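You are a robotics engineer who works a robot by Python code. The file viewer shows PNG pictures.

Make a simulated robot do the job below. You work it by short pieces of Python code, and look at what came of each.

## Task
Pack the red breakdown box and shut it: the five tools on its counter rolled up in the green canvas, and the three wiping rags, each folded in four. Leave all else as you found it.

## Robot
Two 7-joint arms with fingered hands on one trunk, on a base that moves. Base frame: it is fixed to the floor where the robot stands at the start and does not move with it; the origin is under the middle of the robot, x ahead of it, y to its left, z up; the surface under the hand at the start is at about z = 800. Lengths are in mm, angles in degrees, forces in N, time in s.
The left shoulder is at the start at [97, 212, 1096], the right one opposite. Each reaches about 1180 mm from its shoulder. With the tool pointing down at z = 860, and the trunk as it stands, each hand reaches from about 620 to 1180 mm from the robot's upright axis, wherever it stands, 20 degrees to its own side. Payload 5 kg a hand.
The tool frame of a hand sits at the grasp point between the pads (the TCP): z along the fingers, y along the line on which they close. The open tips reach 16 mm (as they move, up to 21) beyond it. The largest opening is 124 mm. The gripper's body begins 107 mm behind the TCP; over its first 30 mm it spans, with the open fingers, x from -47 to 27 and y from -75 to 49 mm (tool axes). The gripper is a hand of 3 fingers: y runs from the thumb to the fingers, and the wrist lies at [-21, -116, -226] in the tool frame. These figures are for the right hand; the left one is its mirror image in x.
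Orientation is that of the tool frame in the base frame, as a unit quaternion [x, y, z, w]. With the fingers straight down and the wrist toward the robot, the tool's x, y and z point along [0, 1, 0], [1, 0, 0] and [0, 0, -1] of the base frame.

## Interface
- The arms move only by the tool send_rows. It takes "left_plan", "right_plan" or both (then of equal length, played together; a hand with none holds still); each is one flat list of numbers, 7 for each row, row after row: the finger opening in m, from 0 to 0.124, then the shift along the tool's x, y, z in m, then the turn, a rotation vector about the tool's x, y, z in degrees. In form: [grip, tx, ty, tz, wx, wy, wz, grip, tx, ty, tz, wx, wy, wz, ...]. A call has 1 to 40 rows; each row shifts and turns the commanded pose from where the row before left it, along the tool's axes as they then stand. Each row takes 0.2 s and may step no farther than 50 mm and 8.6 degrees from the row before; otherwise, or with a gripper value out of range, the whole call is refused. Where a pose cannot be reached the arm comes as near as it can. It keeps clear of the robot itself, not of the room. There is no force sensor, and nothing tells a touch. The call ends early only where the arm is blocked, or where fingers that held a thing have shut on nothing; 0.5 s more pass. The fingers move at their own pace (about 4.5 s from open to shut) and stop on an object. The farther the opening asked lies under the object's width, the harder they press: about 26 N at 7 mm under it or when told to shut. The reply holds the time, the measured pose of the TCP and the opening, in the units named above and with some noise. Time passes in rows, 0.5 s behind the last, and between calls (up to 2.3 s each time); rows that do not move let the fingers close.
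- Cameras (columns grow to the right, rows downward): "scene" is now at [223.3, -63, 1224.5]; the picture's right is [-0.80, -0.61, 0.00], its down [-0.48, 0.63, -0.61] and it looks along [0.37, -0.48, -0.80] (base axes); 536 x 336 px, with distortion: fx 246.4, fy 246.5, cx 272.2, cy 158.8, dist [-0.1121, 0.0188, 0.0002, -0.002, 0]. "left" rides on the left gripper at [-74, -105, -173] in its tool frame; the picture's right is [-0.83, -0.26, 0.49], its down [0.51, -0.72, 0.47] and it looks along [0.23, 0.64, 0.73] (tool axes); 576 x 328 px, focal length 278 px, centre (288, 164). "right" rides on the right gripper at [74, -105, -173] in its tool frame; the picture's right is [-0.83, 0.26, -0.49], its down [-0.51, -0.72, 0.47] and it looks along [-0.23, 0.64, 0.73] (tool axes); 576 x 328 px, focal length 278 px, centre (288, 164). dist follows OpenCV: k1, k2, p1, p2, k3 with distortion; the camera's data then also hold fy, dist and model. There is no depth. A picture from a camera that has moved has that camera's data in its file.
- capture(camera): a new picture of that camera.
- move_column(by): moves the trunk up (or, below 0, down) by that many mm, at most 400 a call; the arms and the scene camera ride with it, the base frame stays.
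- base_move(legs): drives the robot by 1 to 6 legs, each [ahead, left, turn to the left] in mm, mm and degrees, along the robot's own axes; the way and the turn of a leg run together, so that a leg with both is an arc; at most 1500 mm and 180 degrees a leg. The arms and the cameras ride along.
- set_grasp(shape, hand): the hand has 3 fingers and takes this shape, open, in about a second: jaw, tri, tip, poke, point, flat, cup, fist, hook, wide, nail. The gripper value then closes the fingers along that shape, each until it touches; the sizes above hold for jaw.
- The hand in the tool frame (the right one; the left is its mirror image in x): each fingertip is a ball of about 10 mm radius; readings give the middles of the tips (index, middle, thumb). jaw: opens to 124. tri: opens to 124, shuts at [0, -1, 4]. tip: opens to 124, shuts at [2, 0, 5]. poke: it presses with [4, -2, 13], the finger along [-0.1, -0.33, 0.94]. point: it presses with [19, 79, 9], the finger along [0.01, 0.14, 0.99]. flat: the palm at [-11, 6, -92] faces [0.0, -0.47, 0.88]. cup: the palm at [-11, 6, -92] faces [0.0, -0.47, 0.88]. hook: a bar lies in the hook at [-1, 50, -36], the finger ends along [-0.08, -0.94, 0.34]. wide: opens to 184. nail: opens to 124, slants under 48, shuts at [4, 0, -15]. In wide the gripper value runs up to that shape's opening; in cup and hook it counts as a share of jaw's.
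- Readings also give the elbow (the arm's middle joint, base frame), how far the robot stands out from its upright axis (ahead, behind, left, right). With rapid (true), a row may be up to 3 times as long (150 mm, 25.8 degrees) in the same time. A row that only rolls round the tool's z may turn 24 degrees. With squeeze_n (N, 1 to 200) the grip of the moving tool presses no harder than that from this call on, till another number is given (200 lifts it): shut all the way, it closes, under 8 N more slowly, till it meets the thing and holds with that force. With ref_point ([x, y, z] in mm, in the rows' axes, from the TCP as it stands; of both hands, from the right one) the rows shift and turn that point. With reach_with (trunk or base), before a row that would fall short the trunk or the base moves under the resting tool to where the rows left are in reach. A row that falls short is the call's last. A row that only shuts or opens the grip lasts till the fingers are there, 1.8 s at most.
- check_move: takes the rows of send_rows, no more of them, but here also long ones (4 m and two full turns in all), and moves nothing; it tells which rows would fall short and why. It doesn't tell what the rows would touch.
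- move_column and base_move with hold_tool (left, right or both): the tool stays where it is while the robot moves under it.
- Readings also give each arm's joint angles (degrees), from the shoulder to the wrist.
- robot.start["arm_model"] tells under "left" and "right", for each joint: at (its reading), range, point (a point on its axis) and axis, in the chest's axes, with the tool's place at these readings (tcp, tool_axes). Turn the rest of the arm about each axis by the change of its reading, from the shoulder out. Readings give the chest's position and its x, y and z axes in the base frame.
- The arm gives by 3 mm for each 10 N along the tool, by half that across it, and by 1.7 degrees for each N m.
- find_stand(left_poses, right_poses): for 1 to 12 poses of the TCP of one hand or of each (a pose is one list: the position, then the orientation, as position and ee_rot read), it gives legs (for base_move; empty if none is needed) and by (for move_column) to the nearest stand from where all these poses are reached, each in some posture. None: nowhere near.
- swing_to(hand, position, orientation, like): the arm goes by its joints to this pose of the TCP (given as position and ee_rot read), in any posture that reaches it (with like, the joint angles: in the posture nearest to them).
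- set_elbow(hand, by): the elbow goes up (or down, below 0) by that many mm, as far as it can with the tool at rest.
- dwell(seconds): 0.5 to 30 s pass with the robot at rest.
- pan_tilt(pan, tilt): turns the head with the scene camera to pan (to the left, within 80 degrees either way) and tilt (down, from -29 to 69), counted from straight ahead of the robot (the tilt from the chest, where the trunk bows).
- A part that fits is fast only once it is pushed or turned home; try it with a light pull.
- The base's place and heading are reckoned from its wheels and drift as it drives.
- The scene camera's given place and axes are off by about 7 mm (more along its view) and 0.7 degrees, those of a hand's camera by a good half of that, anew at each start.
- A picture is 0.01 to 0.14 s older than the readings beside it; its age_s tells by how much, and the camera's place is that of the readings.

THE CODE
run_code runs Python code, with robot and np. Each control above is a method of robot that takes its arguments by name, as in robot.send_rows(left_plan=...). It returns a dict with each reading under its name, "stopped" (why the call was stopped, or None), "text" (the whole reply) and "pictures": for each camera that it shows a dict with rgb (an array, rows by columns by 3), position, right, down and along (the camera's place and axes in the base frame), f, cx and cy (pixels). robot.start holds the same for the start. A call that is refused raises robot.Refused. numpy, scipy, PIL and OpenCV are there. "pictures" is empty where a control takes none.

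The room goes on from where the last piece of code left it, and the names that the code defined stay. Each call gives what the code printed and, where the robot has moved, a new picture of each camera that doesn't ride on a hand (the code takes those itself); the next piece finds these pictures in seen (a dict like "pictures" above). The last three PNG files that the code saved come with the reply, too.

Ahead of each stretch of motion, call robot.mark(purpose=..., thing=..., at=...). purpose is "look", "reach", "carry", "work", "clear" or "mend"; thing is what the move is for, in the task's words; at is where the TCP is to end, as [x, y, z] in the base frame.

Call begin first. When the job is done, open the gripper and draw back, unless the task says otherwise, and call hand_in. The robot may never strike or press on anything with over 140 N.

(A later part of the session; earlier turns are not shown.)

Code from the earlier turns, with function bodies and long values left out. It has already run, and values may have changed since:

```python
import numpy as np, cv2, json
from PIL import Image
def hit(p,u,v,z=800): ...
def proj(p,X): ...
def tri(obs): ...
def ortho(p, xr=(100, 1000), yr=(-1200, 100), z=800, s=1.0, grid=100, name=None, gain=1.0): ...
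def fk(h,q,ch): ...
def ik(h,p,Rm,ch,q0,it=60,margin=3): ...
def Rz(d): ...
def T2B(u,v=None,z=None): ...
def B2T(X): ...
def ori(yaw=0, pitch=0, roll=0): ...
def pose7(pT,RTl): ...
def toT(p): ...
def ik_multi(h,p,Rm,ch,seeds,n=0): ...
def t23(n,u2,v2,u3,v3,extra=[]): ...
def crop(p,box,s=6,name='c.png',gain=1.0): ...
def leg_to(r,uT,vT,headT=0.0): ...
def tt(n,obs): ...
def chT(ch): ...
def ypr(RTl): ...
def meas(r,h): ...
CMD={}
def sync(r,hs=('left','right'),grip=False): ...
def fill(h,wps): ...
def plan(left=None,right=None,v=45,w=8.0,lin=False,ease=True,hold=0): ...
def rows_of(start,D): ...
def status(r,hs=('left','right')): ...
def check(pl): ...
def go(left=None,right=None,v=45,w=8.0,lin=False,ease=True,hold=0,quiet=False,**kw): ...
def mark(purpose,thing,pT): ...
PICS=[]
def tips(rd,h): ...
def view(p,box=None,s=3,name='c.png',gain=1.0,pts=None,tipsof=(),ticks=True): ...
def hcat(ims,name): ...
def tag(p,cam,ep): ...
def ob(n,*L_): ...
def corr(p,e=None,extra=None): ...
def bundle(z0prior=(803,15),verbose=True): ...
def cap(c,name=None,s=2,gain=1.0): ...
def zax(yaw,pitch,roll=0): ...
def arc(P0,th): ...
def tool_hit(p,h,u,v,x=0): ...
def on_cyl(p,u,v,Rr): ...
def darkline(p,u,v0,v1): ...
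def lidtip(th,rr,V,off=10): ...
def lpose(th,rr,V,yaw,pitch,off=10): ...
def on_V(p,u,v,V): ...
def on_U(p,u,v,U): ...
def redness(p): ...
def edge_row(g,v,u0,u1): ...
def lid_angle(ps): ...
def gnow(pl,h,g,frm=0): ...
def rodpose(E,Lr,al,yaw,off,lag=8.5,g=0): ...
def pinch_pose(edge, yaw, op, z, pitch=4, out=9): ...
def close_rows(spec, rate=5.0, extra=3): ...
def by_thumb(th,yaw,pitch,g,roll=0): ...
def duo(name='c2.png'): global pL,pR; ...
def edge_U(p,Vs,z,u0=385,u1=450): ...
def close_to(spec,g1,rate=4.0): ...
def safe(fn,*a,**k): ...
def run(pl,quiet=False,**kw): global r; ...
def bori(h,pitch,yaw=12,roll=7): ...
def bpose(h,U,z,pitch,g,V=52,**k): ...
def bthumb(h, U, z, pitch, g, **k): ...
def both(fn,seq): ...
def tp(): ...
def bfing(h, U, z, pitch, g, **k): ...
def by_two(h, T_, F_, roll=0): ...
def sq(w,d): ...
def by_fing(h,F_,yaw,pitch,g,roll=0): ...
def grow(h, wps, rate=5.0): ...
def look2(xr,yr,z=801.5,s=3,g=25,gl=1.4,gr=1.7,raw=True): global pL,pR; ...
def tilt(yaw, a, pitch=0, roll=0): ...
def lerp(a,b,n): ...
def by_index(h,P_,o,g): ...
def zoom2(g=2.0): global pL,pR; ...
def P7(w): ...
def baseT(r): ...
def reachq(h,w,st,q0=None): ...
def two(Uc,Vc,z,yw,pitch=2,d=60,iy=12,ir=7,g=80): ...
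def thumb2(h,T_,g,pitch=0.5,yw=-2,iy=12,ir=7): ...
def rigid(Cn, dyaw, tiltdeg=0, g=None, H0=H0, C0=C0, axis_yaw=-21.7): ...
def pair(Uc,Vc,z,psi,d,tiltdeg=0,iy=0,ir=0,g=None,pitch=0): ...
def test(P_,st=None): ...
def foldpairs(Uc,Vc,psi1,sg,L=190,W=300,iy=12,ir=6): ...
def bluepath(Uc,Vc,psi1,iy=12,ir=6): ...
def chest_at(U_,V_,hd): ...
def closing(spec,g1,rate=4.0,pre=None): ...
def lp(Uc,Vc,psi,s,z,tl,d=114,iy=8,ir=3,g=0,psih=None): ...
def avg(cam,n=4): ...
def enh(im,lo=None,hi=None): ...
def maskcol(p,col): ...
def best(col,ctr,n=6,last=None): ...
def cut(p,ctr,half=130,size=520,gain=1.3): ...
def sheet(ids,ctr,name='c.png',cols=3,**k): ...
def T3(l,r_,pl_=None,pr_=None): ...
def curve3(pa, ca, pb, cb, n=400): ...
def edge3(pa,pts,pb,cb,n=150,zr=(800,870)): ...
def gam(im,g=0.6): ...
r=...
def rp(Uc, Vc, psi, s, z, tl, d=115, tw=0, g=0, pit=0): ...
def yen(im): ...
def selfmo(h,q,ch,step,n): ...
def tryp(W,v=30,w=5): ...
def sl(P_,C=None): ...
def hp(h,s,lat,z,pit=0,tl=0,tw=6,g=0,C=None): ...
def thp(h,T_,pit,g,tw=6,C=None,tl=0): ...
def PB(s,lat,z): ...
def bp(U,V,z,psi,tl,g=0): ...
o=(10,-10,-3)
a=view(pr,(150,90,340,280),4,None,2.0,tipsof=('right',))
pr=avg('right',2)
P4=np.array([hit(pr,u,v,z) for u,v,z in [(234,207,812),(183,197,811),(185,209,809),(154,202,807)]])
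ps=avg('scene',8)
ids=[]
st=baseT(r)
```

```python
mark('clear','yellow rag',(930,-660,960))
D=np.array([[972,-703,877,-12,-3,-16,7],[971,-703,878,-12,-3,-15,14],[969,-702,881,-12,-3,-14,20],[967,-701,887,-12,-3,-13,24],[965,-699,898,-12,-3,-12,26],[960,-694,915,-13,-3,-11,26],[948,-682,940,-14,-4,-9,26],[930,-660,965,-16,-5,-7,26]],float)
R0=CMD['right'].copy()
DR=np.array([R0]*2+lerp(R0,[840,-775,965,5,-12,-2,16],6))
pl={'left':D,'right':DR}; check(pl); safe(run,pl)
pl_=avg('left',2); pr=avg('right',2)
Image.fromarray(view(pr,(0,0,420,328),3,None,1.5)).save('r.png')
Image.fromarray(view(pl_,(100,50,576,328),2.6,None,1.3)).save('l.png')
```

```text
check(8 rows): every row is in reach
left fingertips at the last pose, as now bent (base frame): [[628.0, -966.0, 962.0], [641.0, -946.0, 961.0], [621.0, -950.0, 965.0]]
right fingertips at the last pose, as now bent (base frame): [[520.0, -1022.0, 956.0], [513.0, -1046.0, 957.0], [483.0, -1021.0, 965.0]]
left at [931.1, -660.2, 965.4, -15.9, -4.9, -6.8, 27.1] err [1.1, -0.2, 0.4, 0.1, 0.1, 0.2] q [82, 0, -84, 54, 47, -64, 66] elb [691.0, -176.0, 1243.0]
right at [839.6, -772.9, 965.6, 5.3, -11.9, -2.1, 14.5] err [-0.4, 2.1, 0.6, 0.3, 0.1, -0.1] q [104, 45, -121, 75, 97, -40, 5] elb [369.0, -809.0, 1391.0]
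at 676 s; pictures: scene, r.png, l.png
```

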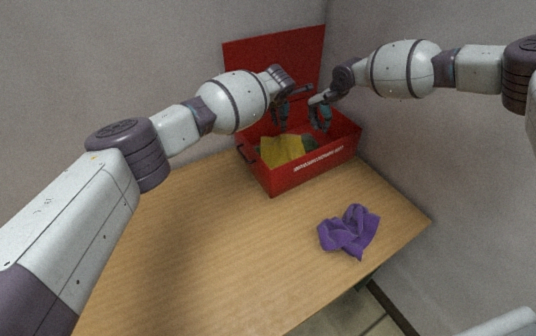

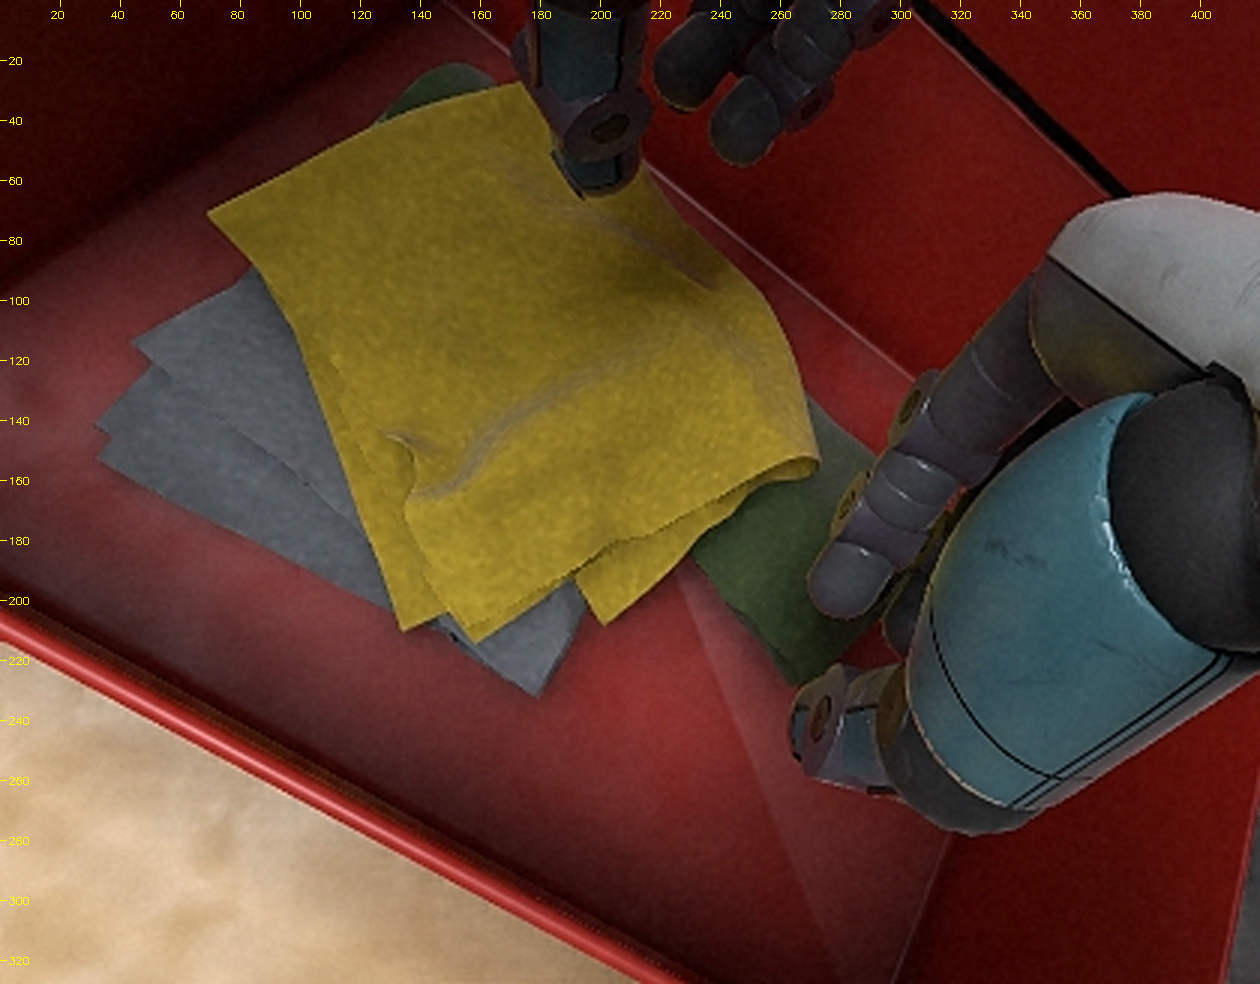

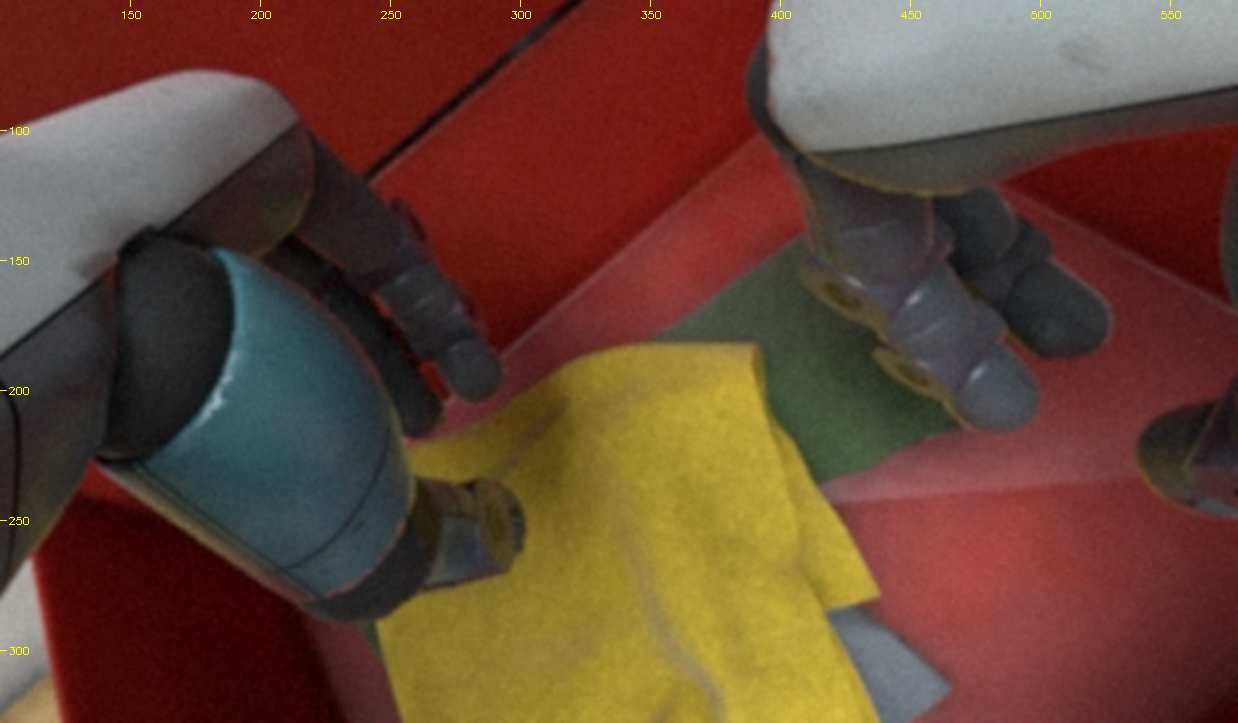

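```python
WL=[[880,-610,1025,-25,-5,-4,35],[720,-530,1035,-45,-3,0,45],[600,-500,1000,-62,0,0,50]]
WR=[[815,-765,1020,2,-12,0,25],[700,-735,1025,-5,-10,0,40],[570,-712,985,-10,-8,0,50]]
q0=[104,45,-121,75,97,-40,5]
for w_ in WR+[[480,-715,940,-10,-8,0,50]]:
    q,ep,er,el=reachq('right',w_,baseT(r),q0); q0=q; print(q,ep,er,el)
mark('reach','purple rag',WR[-1])
pl=plan(left=WL,right=WR,v=40,w=6); check(pl)
```

```text
[109, 49, -122, 82, 96, -44, 11] 0 0 [337.0, -825.0, 1421.0]
[118, 62, -129, 105, 77, -44, 35] 0 0 [229.0, -859.0, 1437.0]
[119, 78, -134, 123, 57, -47, 50] 0 0 [106.0, -871.0, 1396.0]
[117, 90, -138, 129, 48, -45, 47] 0 0 [12.0, -857.0, 1358.0]
check(12 rows): every row is in reach
left fingertips at the last pose, as now bent (base frame): [[372.0, -708.0, 998.0], [397.0, -706.0, 997.0], [376.0, -661.0, 999.0]]
right fingertips at the last pose, as now bent (base frame): [[291.0, -872.0, 977.0], [279.0, -892.0, 977.0], [255.0, -861.0, 983.0]]
at 676 s; pictures: scene
```

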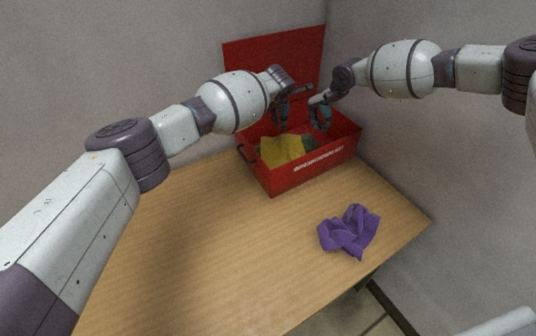

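```python
mark('reach','purple rag',(735,-755,1025))
safe(go,left=[[890,-625,1022,-22,-5,-4,35],[790,-590,1035,-38,-3,-1,45]],right=[[822,-770,1018,2,-12,0,25],[745,-755,1028,-4,-10,0,40]],v=40,w=6)
leg=leg_to(r,191,-123,-18.5); print(leg)
mark('reach','purple rag',(745,-685,1028))
r=robot.base_move(legs=[leg]); print(r['stopped'],baseT(r)); sync(r); status(r)
```

```text
left at [790.3, -591.2, 1037.1, -38.2, -3.3, -0.8, 44.9] err [0.3, -1.2, 2.1, -0.2, -0.3, 0.2] q [85, 14, -86, 91, 49, -73, 62] elb [731.0, -65.0, 1271.0]
right at [744.5, -754.9, 1028.8, -3.7, -9.8, 0.2, 38.9] err [-0.5, 0.1, 0.8, 0.3, 0.2, 0.2] q [112, 59, -122, 97, 82, -44, 27] elb [259.0, -853.0, 1421.0]
[-22.29321463030845, 66.70830428506447, 0.0]
None [ 195.91849918 -120.67556372  -18.6       ]
left at [791.2, -520.1, 1037.2, -38.0, -3.3, -0.8, 44.9] err [0.0, 0.0, 0.0, 0.0, 0.0, 0.0] q [85, 14, -86, 91, 49, -73, 62] elb [732.0, 5.0, 1271.0]
right at [745.0, -683.9, 1028.3, -3.8, -9.6, 0.0, 38.9] err [0.0, 0.0, 0.0, 0.0, 0.0, 0.0] q [112, 59, -122, 97, 82, -44, 27] elb [259.0, -783.0, 1421.0]
at 681 s; pictures: scene
```

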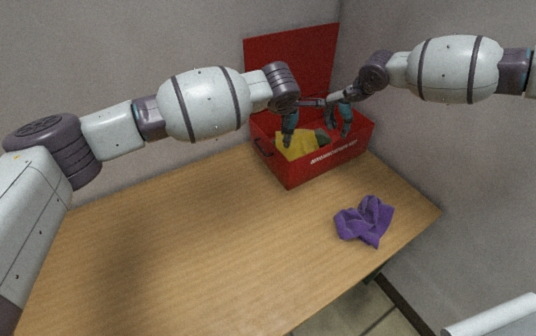

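```python
ps_old=ps
ps=avg('scene',6); print(ps['position'], r['robot x, y, heading'])
a=ortho(ps_old,(350,850),(-960,-450),z=803,s=1.6,grid=50,gain=1.4); b=ortho(ps,(350,850),(-960,-450),z=803,s=1.6,grid=50,gain=1.4)
Image.fromarray(np.hstack([a,b])).save('o.png')
```

```text
[ 302.51770198 -171.15209542 1537.77930747] [138.7, -183.6, -39.9]
at 681 s; pictures: o.png
```

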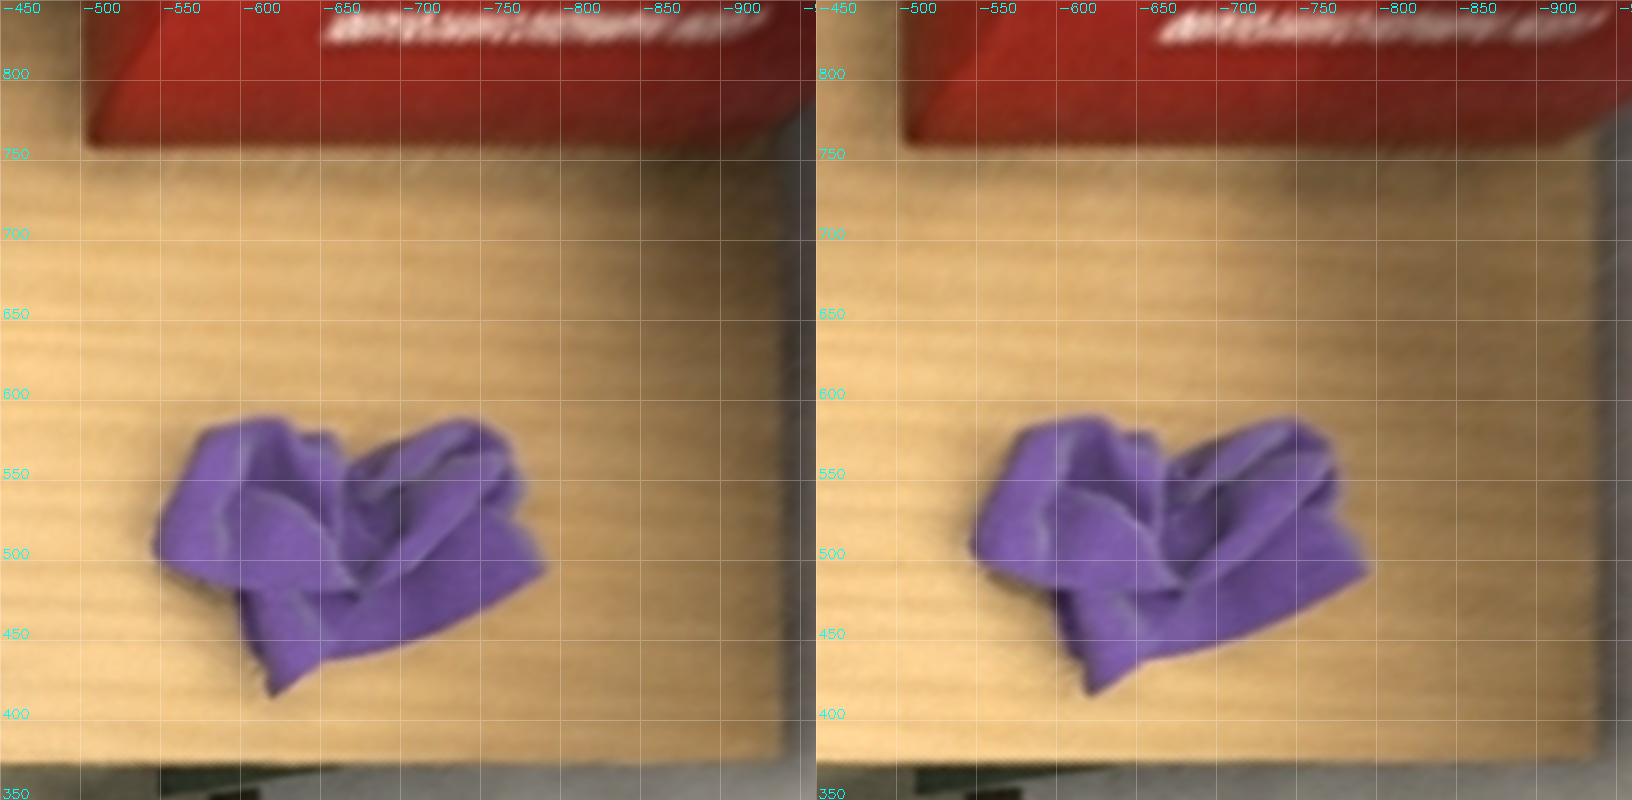

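```python
WL=[[650,-490,1020,-55,0,0,48],[500,-500,945,-68,0,0,50]]
WR=[[610,-700,1005,-8,-9,0,45],[480,-735,925,-12,-6,0,50]]
mark('reach','purple rag',WR[-1])
pl=plan(left=WL,right=WR,v=40,w=6); check(pl); safe(run,pl)
pl_=avg('left',3); pr=avg('right',3)
Image.fromarray(view(pr,None,2.3,None,1.3)).save('r.png')
Image.fromarray(view(pl_,None,2.3,None,1.1)).save('l.png')
```

```text
check(9 rows): every row is in reach
left fingertips at the last pose, as now bent (base frame): [[276.0, -679.0, 940.0], [301.0, -679.0, 940.0], [285.0, -613.0, 942.0]]
right fingertips at the last pose, as now bent (base frame): [[210.0, -869.0, 917.0], [196.0, -889.0, 917.0], [155.0, -842.0, 925.0]]
left at [500.4, -500.0, 945.3, -68.0, 0.1, 0.1, 49.2] err [0.4, 0.0, 0.3, -0.0, 0.1, 0.1] q [76, 11, -98, 116, 33, -70, 63] elb [704.0, -6.0, 1192.0]
right at [480.8, -734.9, 925.5, -11.8, -6.2, -0.2, 48.8] err [0.8, 0.1, 0.5, 0.2, -0.2, -0.2] q [106, 92, -126, 119, 56, -38, 35] elb [-9.0, -780.0, 1355.0]
at 684 s; pictures: scene, r.png, l.png
```

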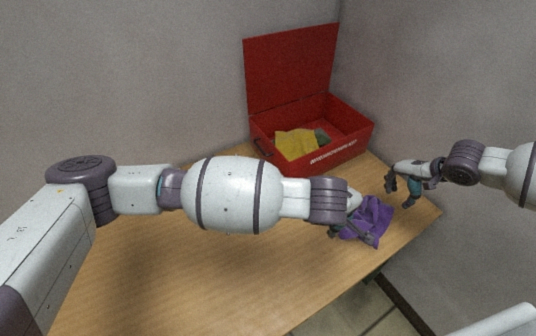

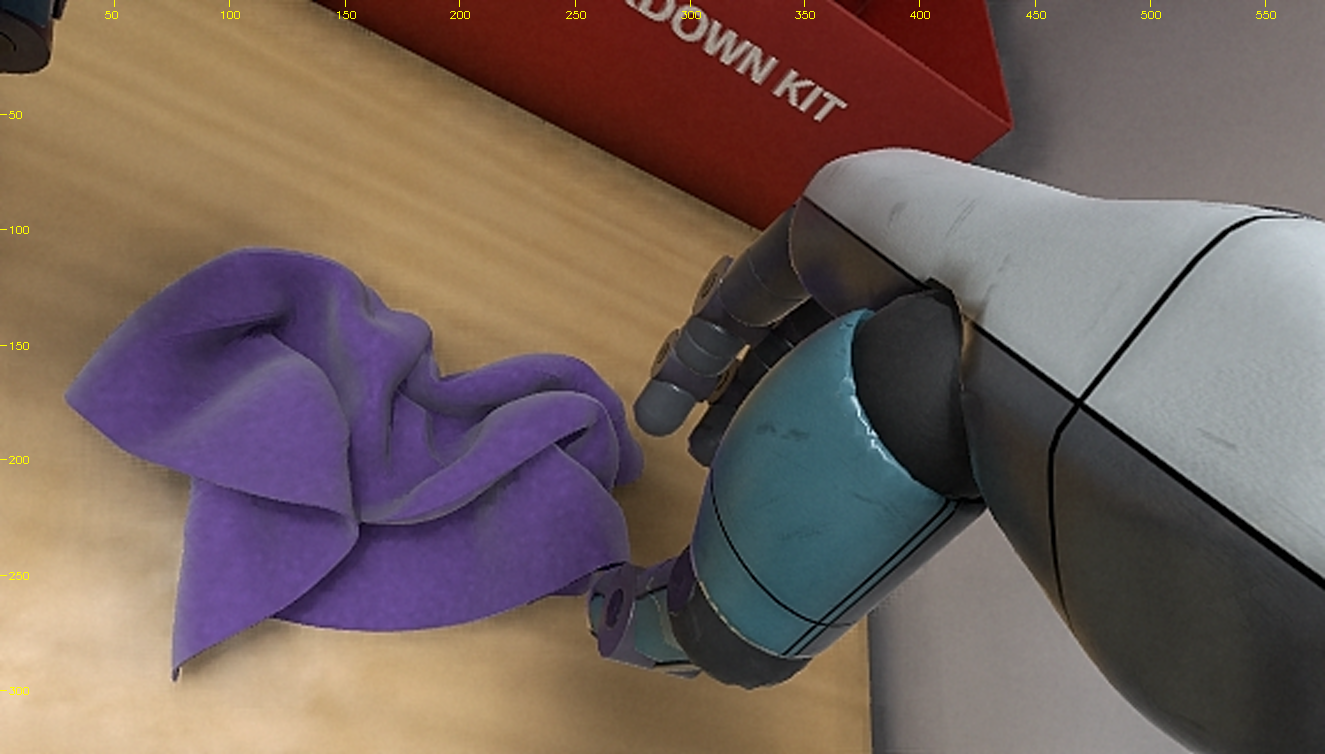

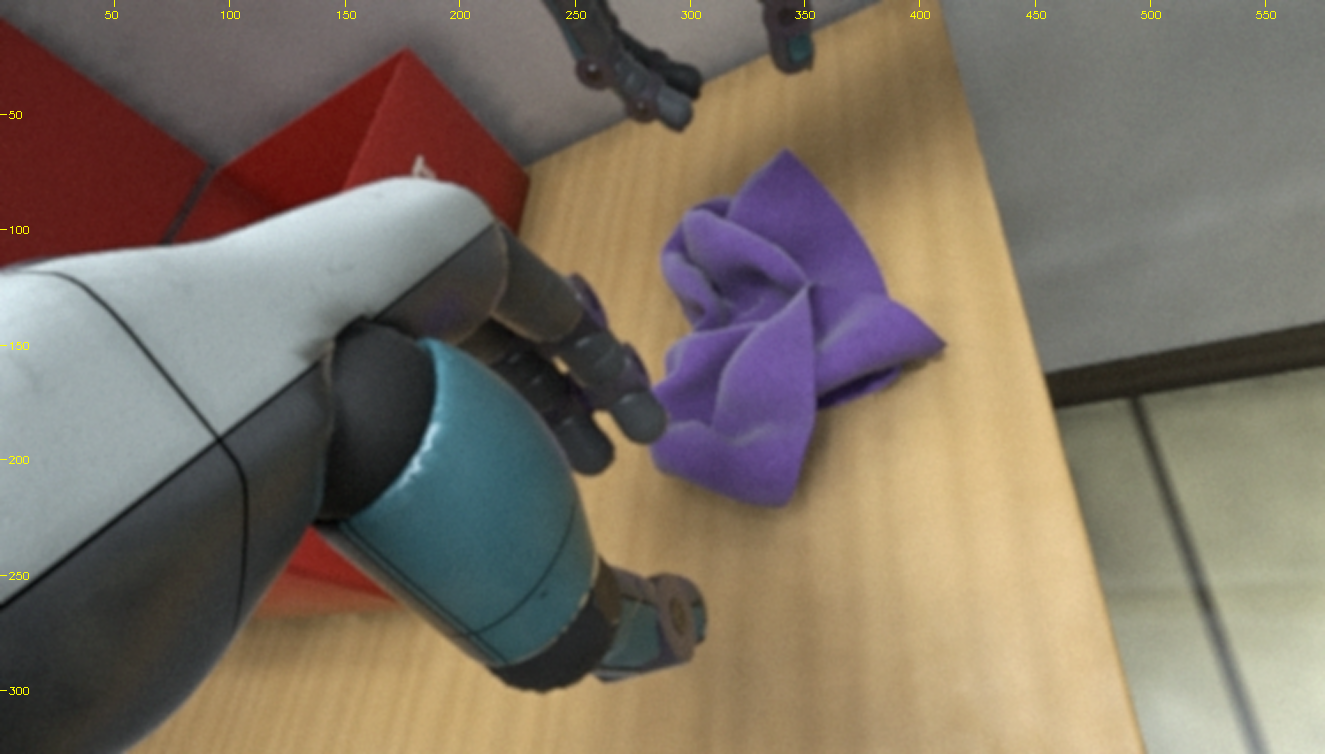

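```python
pl_=avg('left',8); pr=avg('right',8)
def sharp(im,k=1.0,s=3):
    f=im.astype(np.float32); b=cv2.GaussianBlur(f,(0,0),s); return np.clip(f+k*(f-b),0,255).astype(np.uint8)
Image.fromarray(sharp(view(pr,(15,95,295,310),5.2,None,1.9),0.8,6)).save('r.png')
Image.fromarray(sharp(view(pl_,(265,55,425,230),6.5,None,1.5),1.0,8)).save('l.png')
```

```text
at 684 s; pictures: r.png, l.png
```

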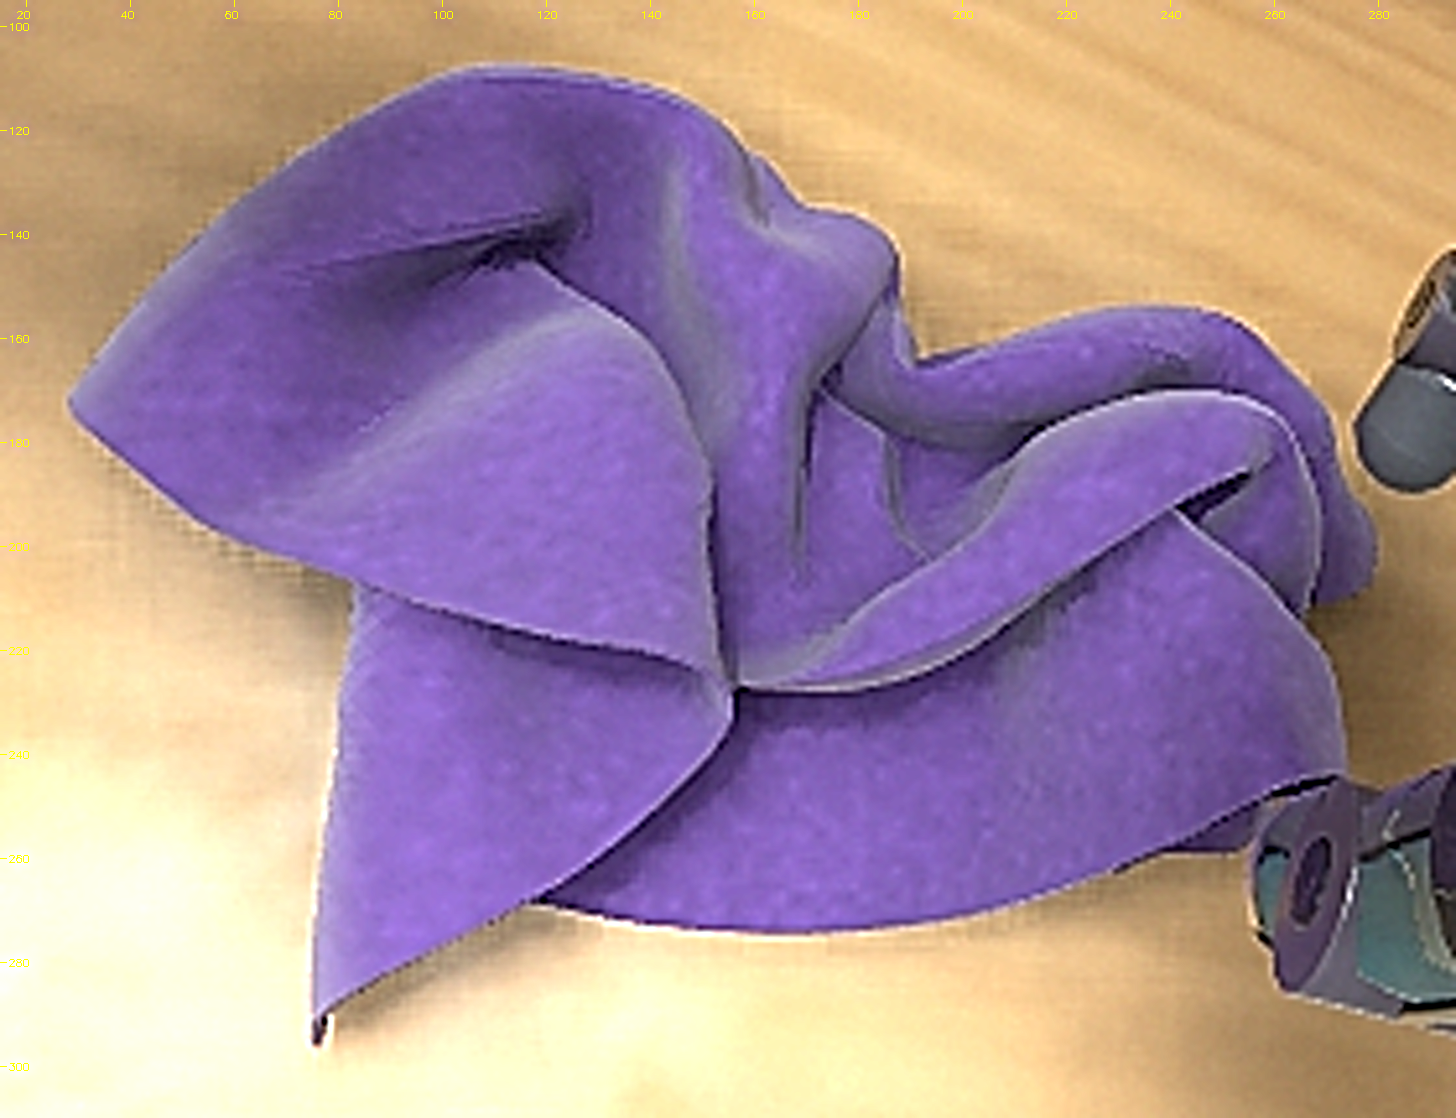

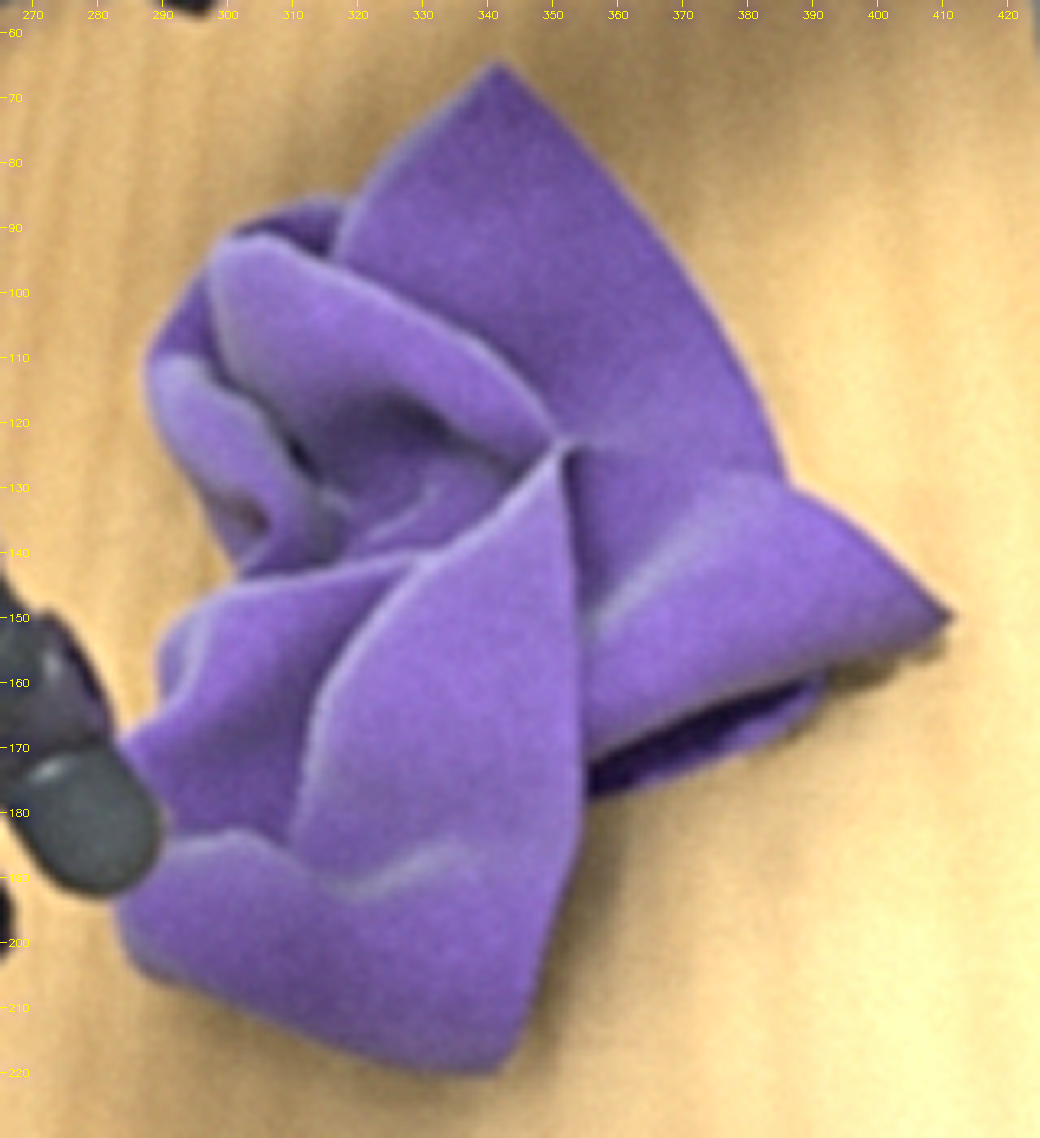

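```python
for nm,a,b in [('tip',(76,291),(411,150)),('apex',(155,228),(351,123)),('rtip',(273,243),(342,65)),('left',(29,172),(342,219)),('cross',(116,268),(387,130))]:
    print(nm,tri([(pr,*a),(pl_,b[0],b[1])]),hit(pr,*a,803).round(0),hit(pl_,*b,807).round(0))
a=ortho(pr,(390,560),(-820,-570),z=806,s=5,grid=25,gain=1.8); b=ortho(pl_,(390,560),(-820,-570),z=810,s=5,grid=25,gain=1.5)
Image.fromarray(a).save('r.png'); Image.fromarray(b).save('l.png')
```

```text
tip (array([ 411.05220922, -615.32453866,  819.79817642]), [1.2, 1.2]) [ 412. -613.  803.] [ 411. -623.  807.]
apex (array([ 466.96022865, -651.85472928,  850.61603857]), [1.3, 1.3]) [ 476. -652.  803.] [ 481. -688.  807.]
rtip (array([ 476.9944583 , -757.6813338 ,  852.85750864]), [1.4, 1.4]) [ 492. -779.  803.] [ 491. -814.  807.]
left (array([ 493.77856444, -544.16220938,  816.96208448]), [1.9, 1.9]) [ 496. -539.  803.] [ 499. -548.  807.]
cross (array([ 430.67507353, -636.14057712,  840.11002284]), [1.0, 1.0]) [ 434. -634.  803.] [ 434. -661.  807.]
at 684 s; pictures: r.png, l.png
```

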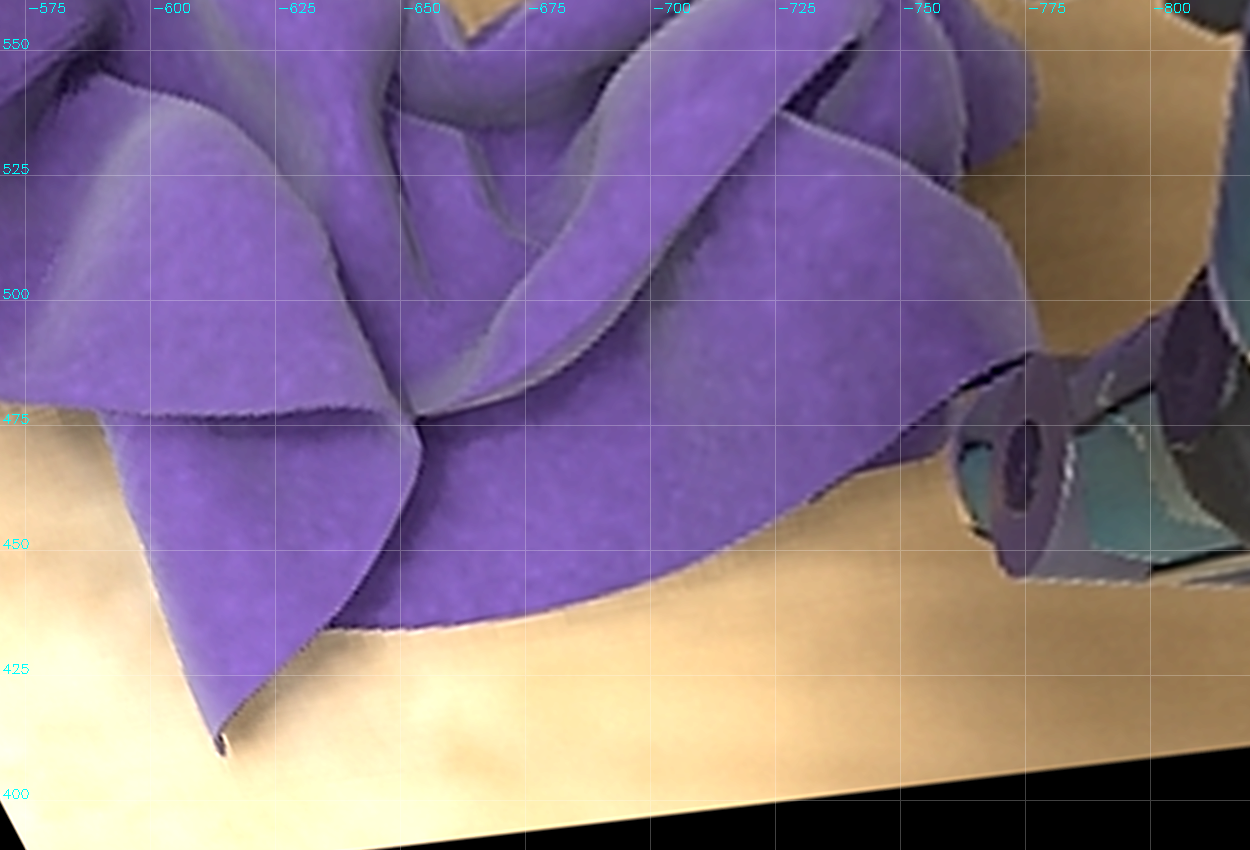

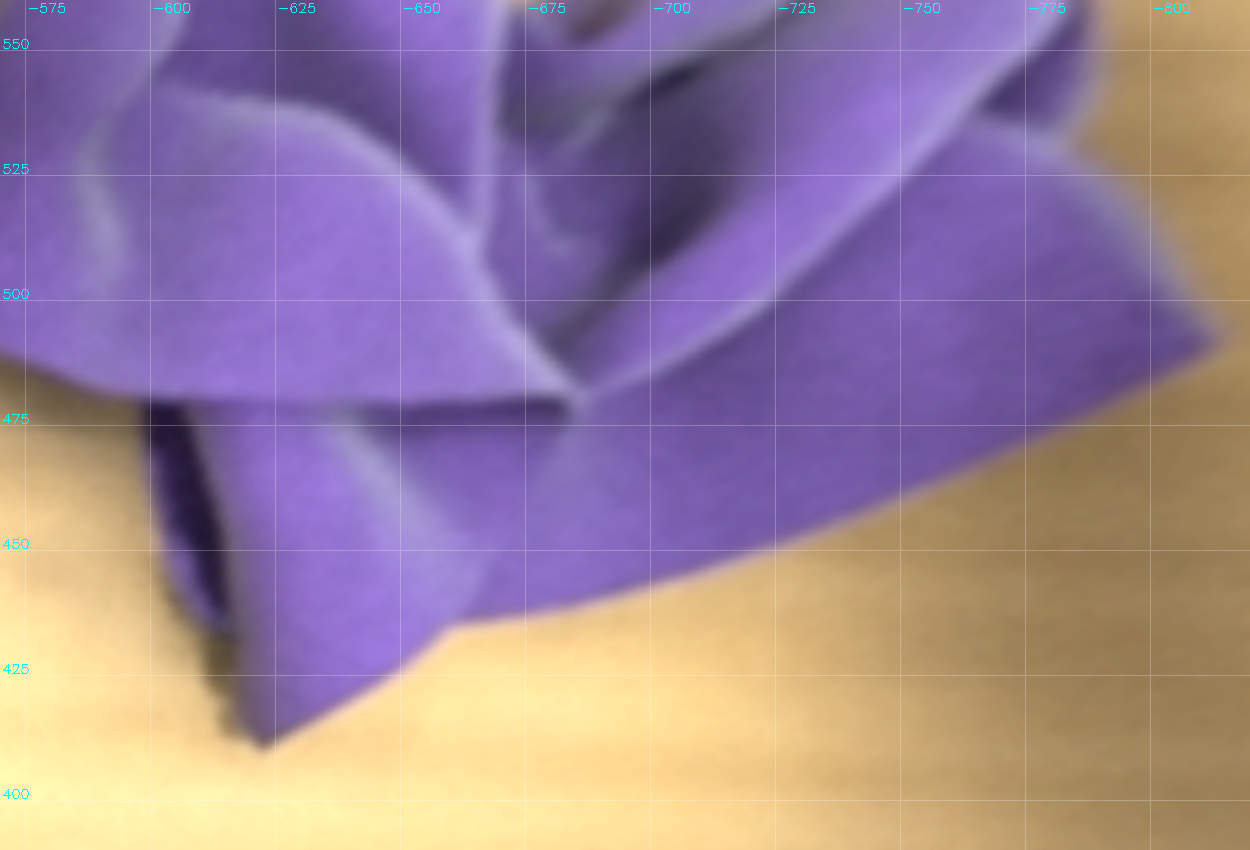

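```python
print('rtip',tri([(pr,273,243),(pl_,342,65),(ps_old,380.3,216.7)]), tri([(pl_,342,65),(ps_old,380.3,216.7)]))
print('tip',tri([(pr,76,291),(pl_,411,150),(ps_old,360.5,261.3)]))
# epipolar search along the near hem
def purple_mask(p):
    f=p['rgb'].astype(float); return (f[...,2]-f[...,1])/(f.sum(2)+30)
from scipy.ndimage import map_coordinates
mL=purple_mask(pl_)
for (u,v) in [(130,271),(160,274),(190,273),(215,268),(240,258),(255,250),(268,244),(100,277),(125,265),(145,244),(79,260),(81,235)]:
    zs=np.arange(800,870,1.0); X=np.array([hit(pr,u,v,z) for z in zs]); uv=proj(pl_,X); val=map_coordinates(mL,[uv[:,1],uv[:,0]],order=1)
    cr=[(int(zs[i]),X[i][:2].round(0).tolist()) for i in range(len(zs)-1) if (val[i]-0.03)*(val[i+1]-0.03)<0]
    print((u,v),cr)
ps2=avg('scene',6)
Image.fromarray(sharp(view(ps2,(325,180,415,258),11,None,1.5),0.8,10)).save('s.png')
sheet([231,22,1],(490,-680,825),half=170,size=560,gain=1.5)
```

```text
rtip (array([ 477.59713667, -757.04853019,  852.37883929]), [1.2, 2.1, 1.9]) (array([ 475.42167391, -750.86625516,  858.18543404]), [1.6, 1.6])
tip (array([ 411.00184719, -614.79046869,  817.24306184]), [1.2, 2.1, 2.0])
(130, 271) [(835, [432.0, -646.0])]
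(160, 274) [(800, [437.0, -671.0])]
(190, 273) [(810, [442.0, -696.0])]
(215, 268) [(824, [449.0, -715.0])]
(240, 258) [(844, [459.0, -731.0])]
(255, 250) [(857, [467.0, -739.0])]
(268, 244) [(860, [474.0, -750.0])]
(100, 277) [(842, [424.0, -628.0])]
(125, 265) []
(145, 244) []
(79, 260) [(816, [434.0, -607.0])]
(81, 235) [(814, [453.0, -600.0])]
at 684 s; pictures: s.png, c.png
```

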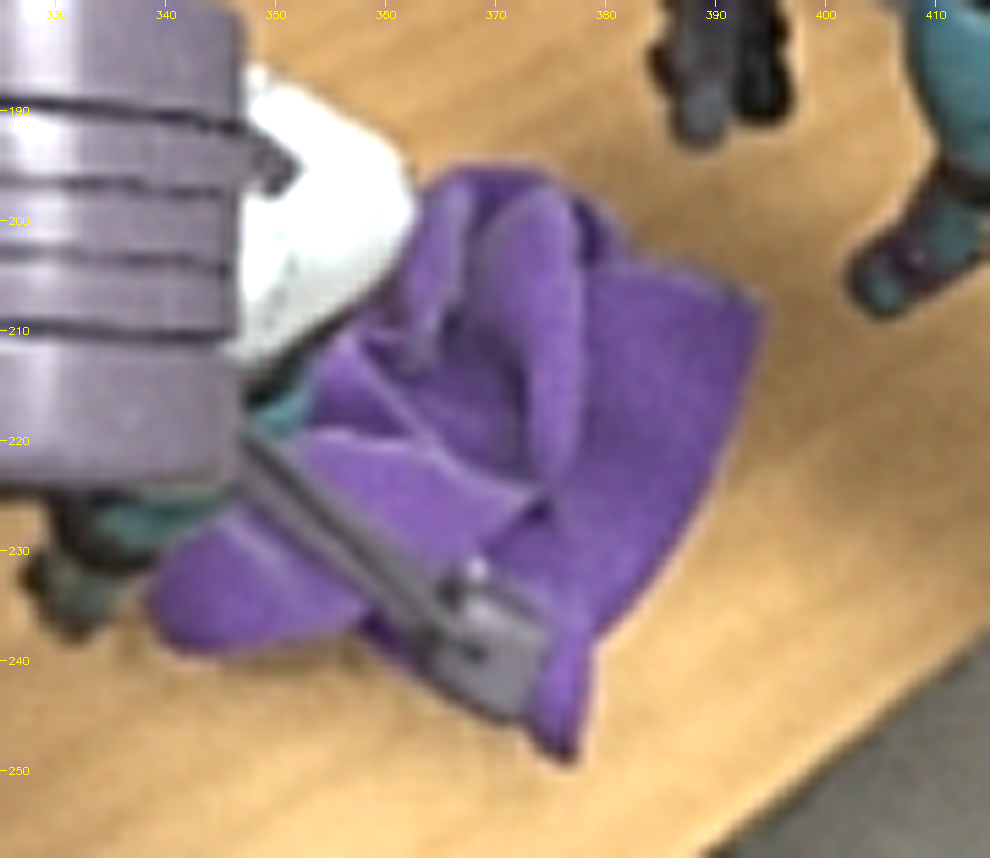

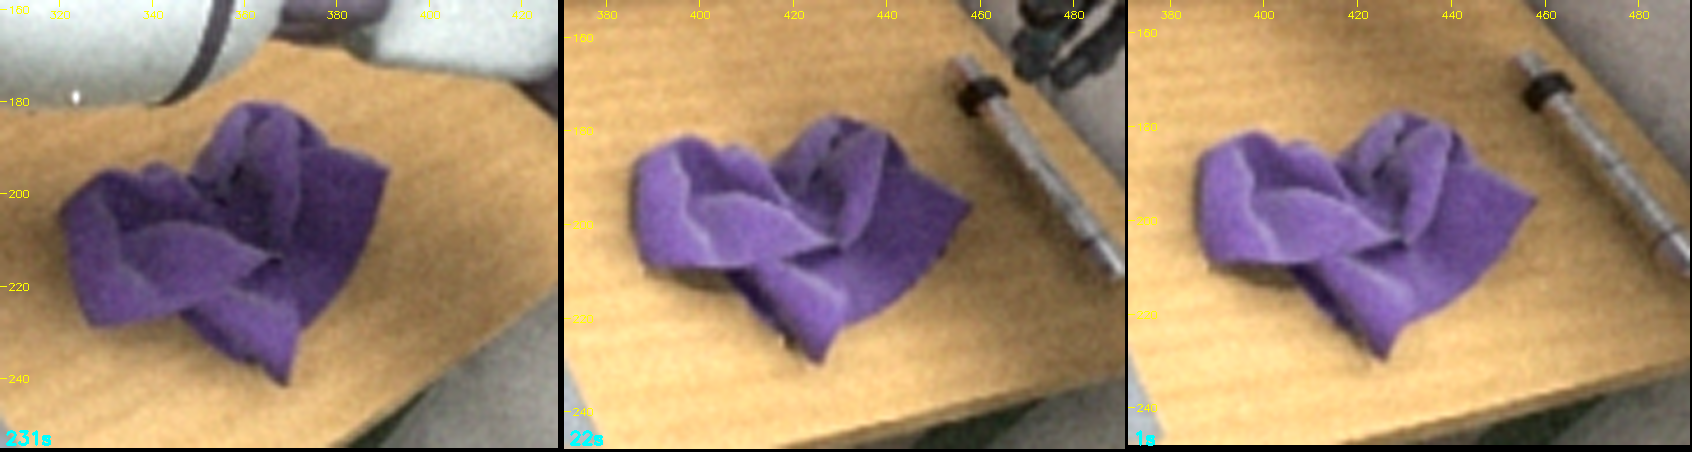

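```python
GL=[428,-621,829,-88,10,0,54]; GR=[482,-751,843,-3,0,0,52]
WL=[[440,-595,905,-84,8,0,54],[429,-619,868,-88,10,0,54]]
WR=[[481,-748,905,-5,-2,0,52],[482,-751,885,-3,0,0,52]]
check(plan(left=WL+[GL],right=WR+[GR],v=30,w=5))
mark('reach','purple rag',GR[:3])
safe(go,left=WL,right=WR,v=30,w=5,hold=1)
pl_=avg('left',3); pr=avg('right',3)
def tipsat(h,w):
    s=1 if h=='right' else -1; g=w[6]; R_=ori(*w[3:6])
    return np.array([np.array(w[:3])+R_@v for v in ([8.6*s,g/2+9.7,4.8],[-16*s,g/2+9.7,4.8],[0,-(g/2+9.5),3.8])])
PT=np.vstack([tipsat('left',GL),tipsat('right',GR)])
Image.fromarray(view(pr,(0,60,400,328),3.2,None,1.7,pts=PT)).save('r.png')
Image.fromarray(view(pl_,(150,30,480,328),3.2,None,1.4,pts=PT)).save('l.png')
```

```text
check(8 rows): every row is in reach
left fingertips at the last pose, as now bent (base frame): [[154.0, -763.0, 830.0], [177.0, -773.0, 830.0], [185.0, -702.0, 820.0]]
right fingertips at the last pose, as now bent (base frame): [[211.0, -881.0, 838.0], [201.0, -903.0, 838.0], [145.0, -860.0, 840.0]]
left at [429.7, -618.7, 867.6, -87.9, 9.9, -0.1, 53.1] err [0.7, 0.3, -0.4, 0.1, -0.1, -0.1] q [71, 1, -103, 100, 25, -47, 51] elb [659.0, -83.0, 1144.0]
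right at [482.4, -751.3, 884.7, -3.1, -0.3, -0.2, 50.8] err [0.4, -0.3, -0.3, -0.1, -0.3, -0.2] q [102, 92, -129, 114, 57, -23, 24] elb [-5.0, -781.0, 1352.0]
at 686 s; pictures: scene, r.png, l.png
```

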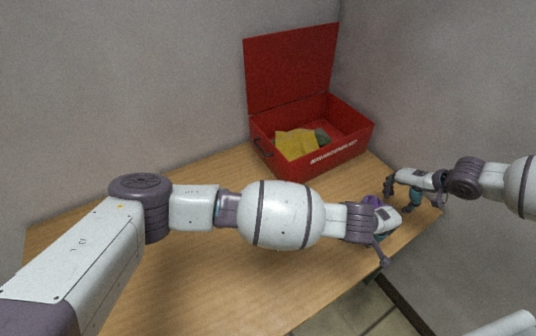

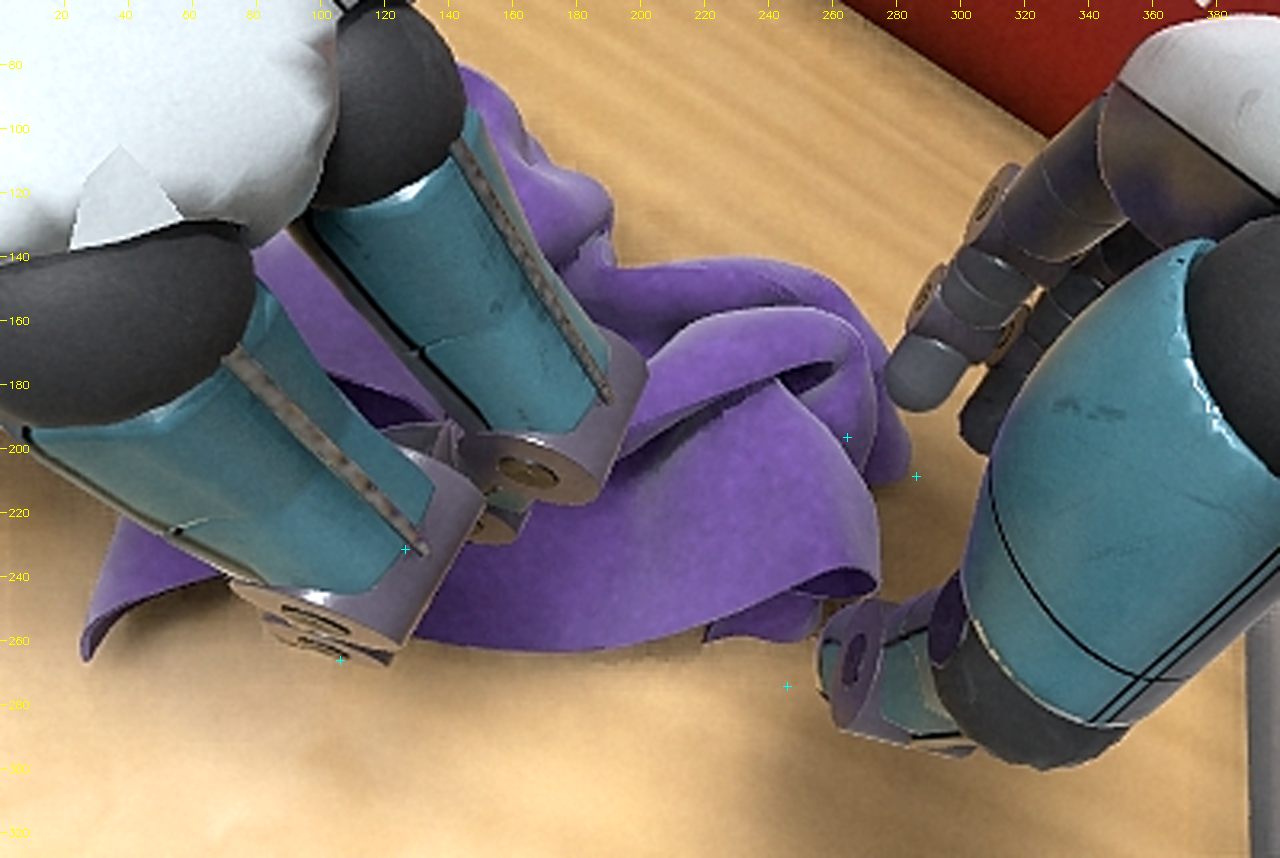

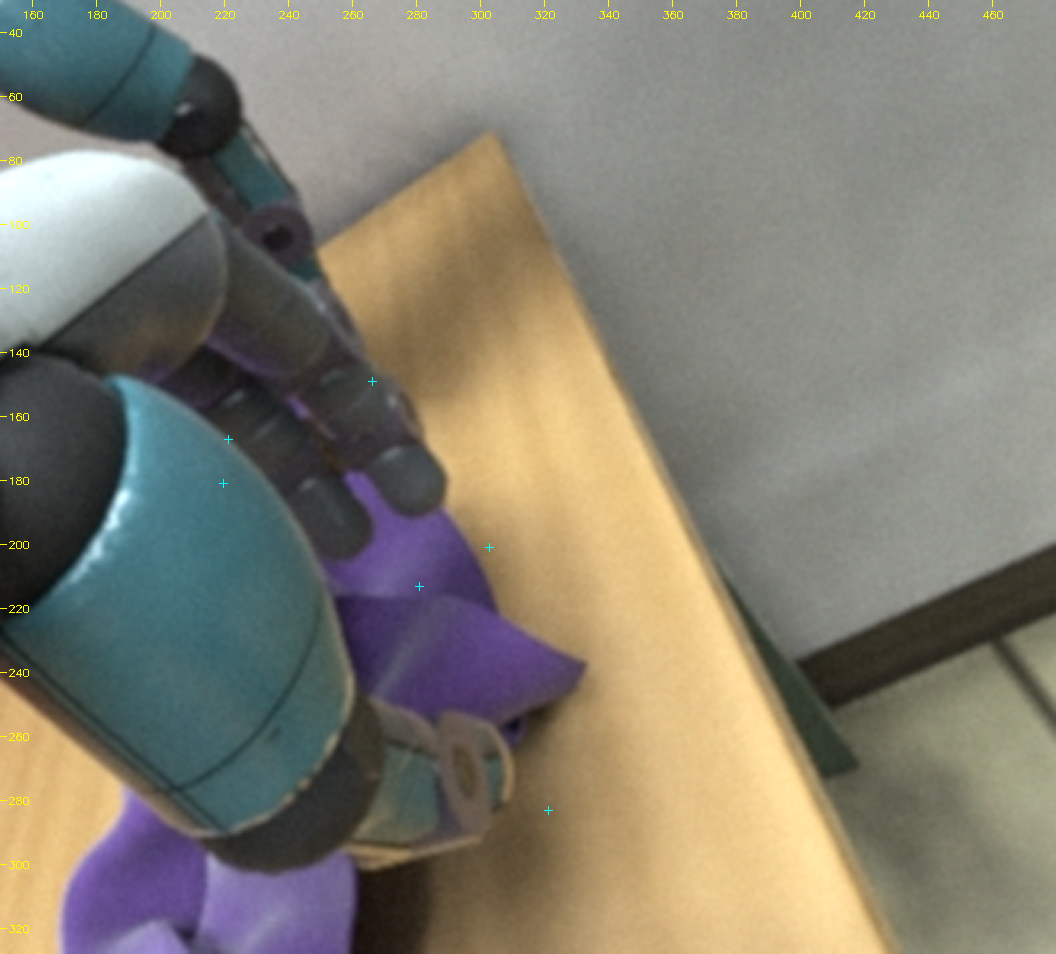

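```python
rs=[i for i in range(len(PICS)) if PICS[i]['cam']=='right']; prev=corr(PICS[rs[-4]])
ls=[i for i in range(len(PICS)) if PICS[i]['cam']=='left']; prevl=corr(PICS[ls[-4]])
print('rtip',tri([(pr,274,242),(prevl,342,65),(ps_old,380.3,216.7)]))
print('tip',tri([(pr,27,266),(prev,76,295),(pl_,333,238),(prevl,411,150)]))
for z in (803,820,840): print(z,[hit(pr,u,v,z)[:2].round(0).tolist() for u,v in [(220,260),(240,259),(256,254),(252,245),(266,247),(274,243)]])
Image.fromarray(sharp(view(pr,(200,200,300,280),11,None,2.0),0.8,10)).save('r.png')
```

```text
rtip (array([ 477.60876428, -760.47005   ,  848.49857598]), [1.4, 1.8, 2.9])
tip (array([ 408.87869712, -617.18147023,  817.3193809 ]), [0.8, 1.3, 1.5, 1.2])
803 [[460.0, -734.0], [468.0, -751.0], [478.0, -765.0], [485.0, -758.0], [489.0, -773.0], [496.0, -780.0]]
820 [[455.0, -730.0], [462.0, -746.0], [472.0, -759.0], [478.0, -753.0], [481.0, -766.0], [488.0, -773.0]]
840 [[449.0, -726.0], [455.0, -740.0], [464.0, -752.0], [470.0, -746.0], [473.0, -759.0], [479.0, -765.0]]
at 686 s; pictures: r.png
```

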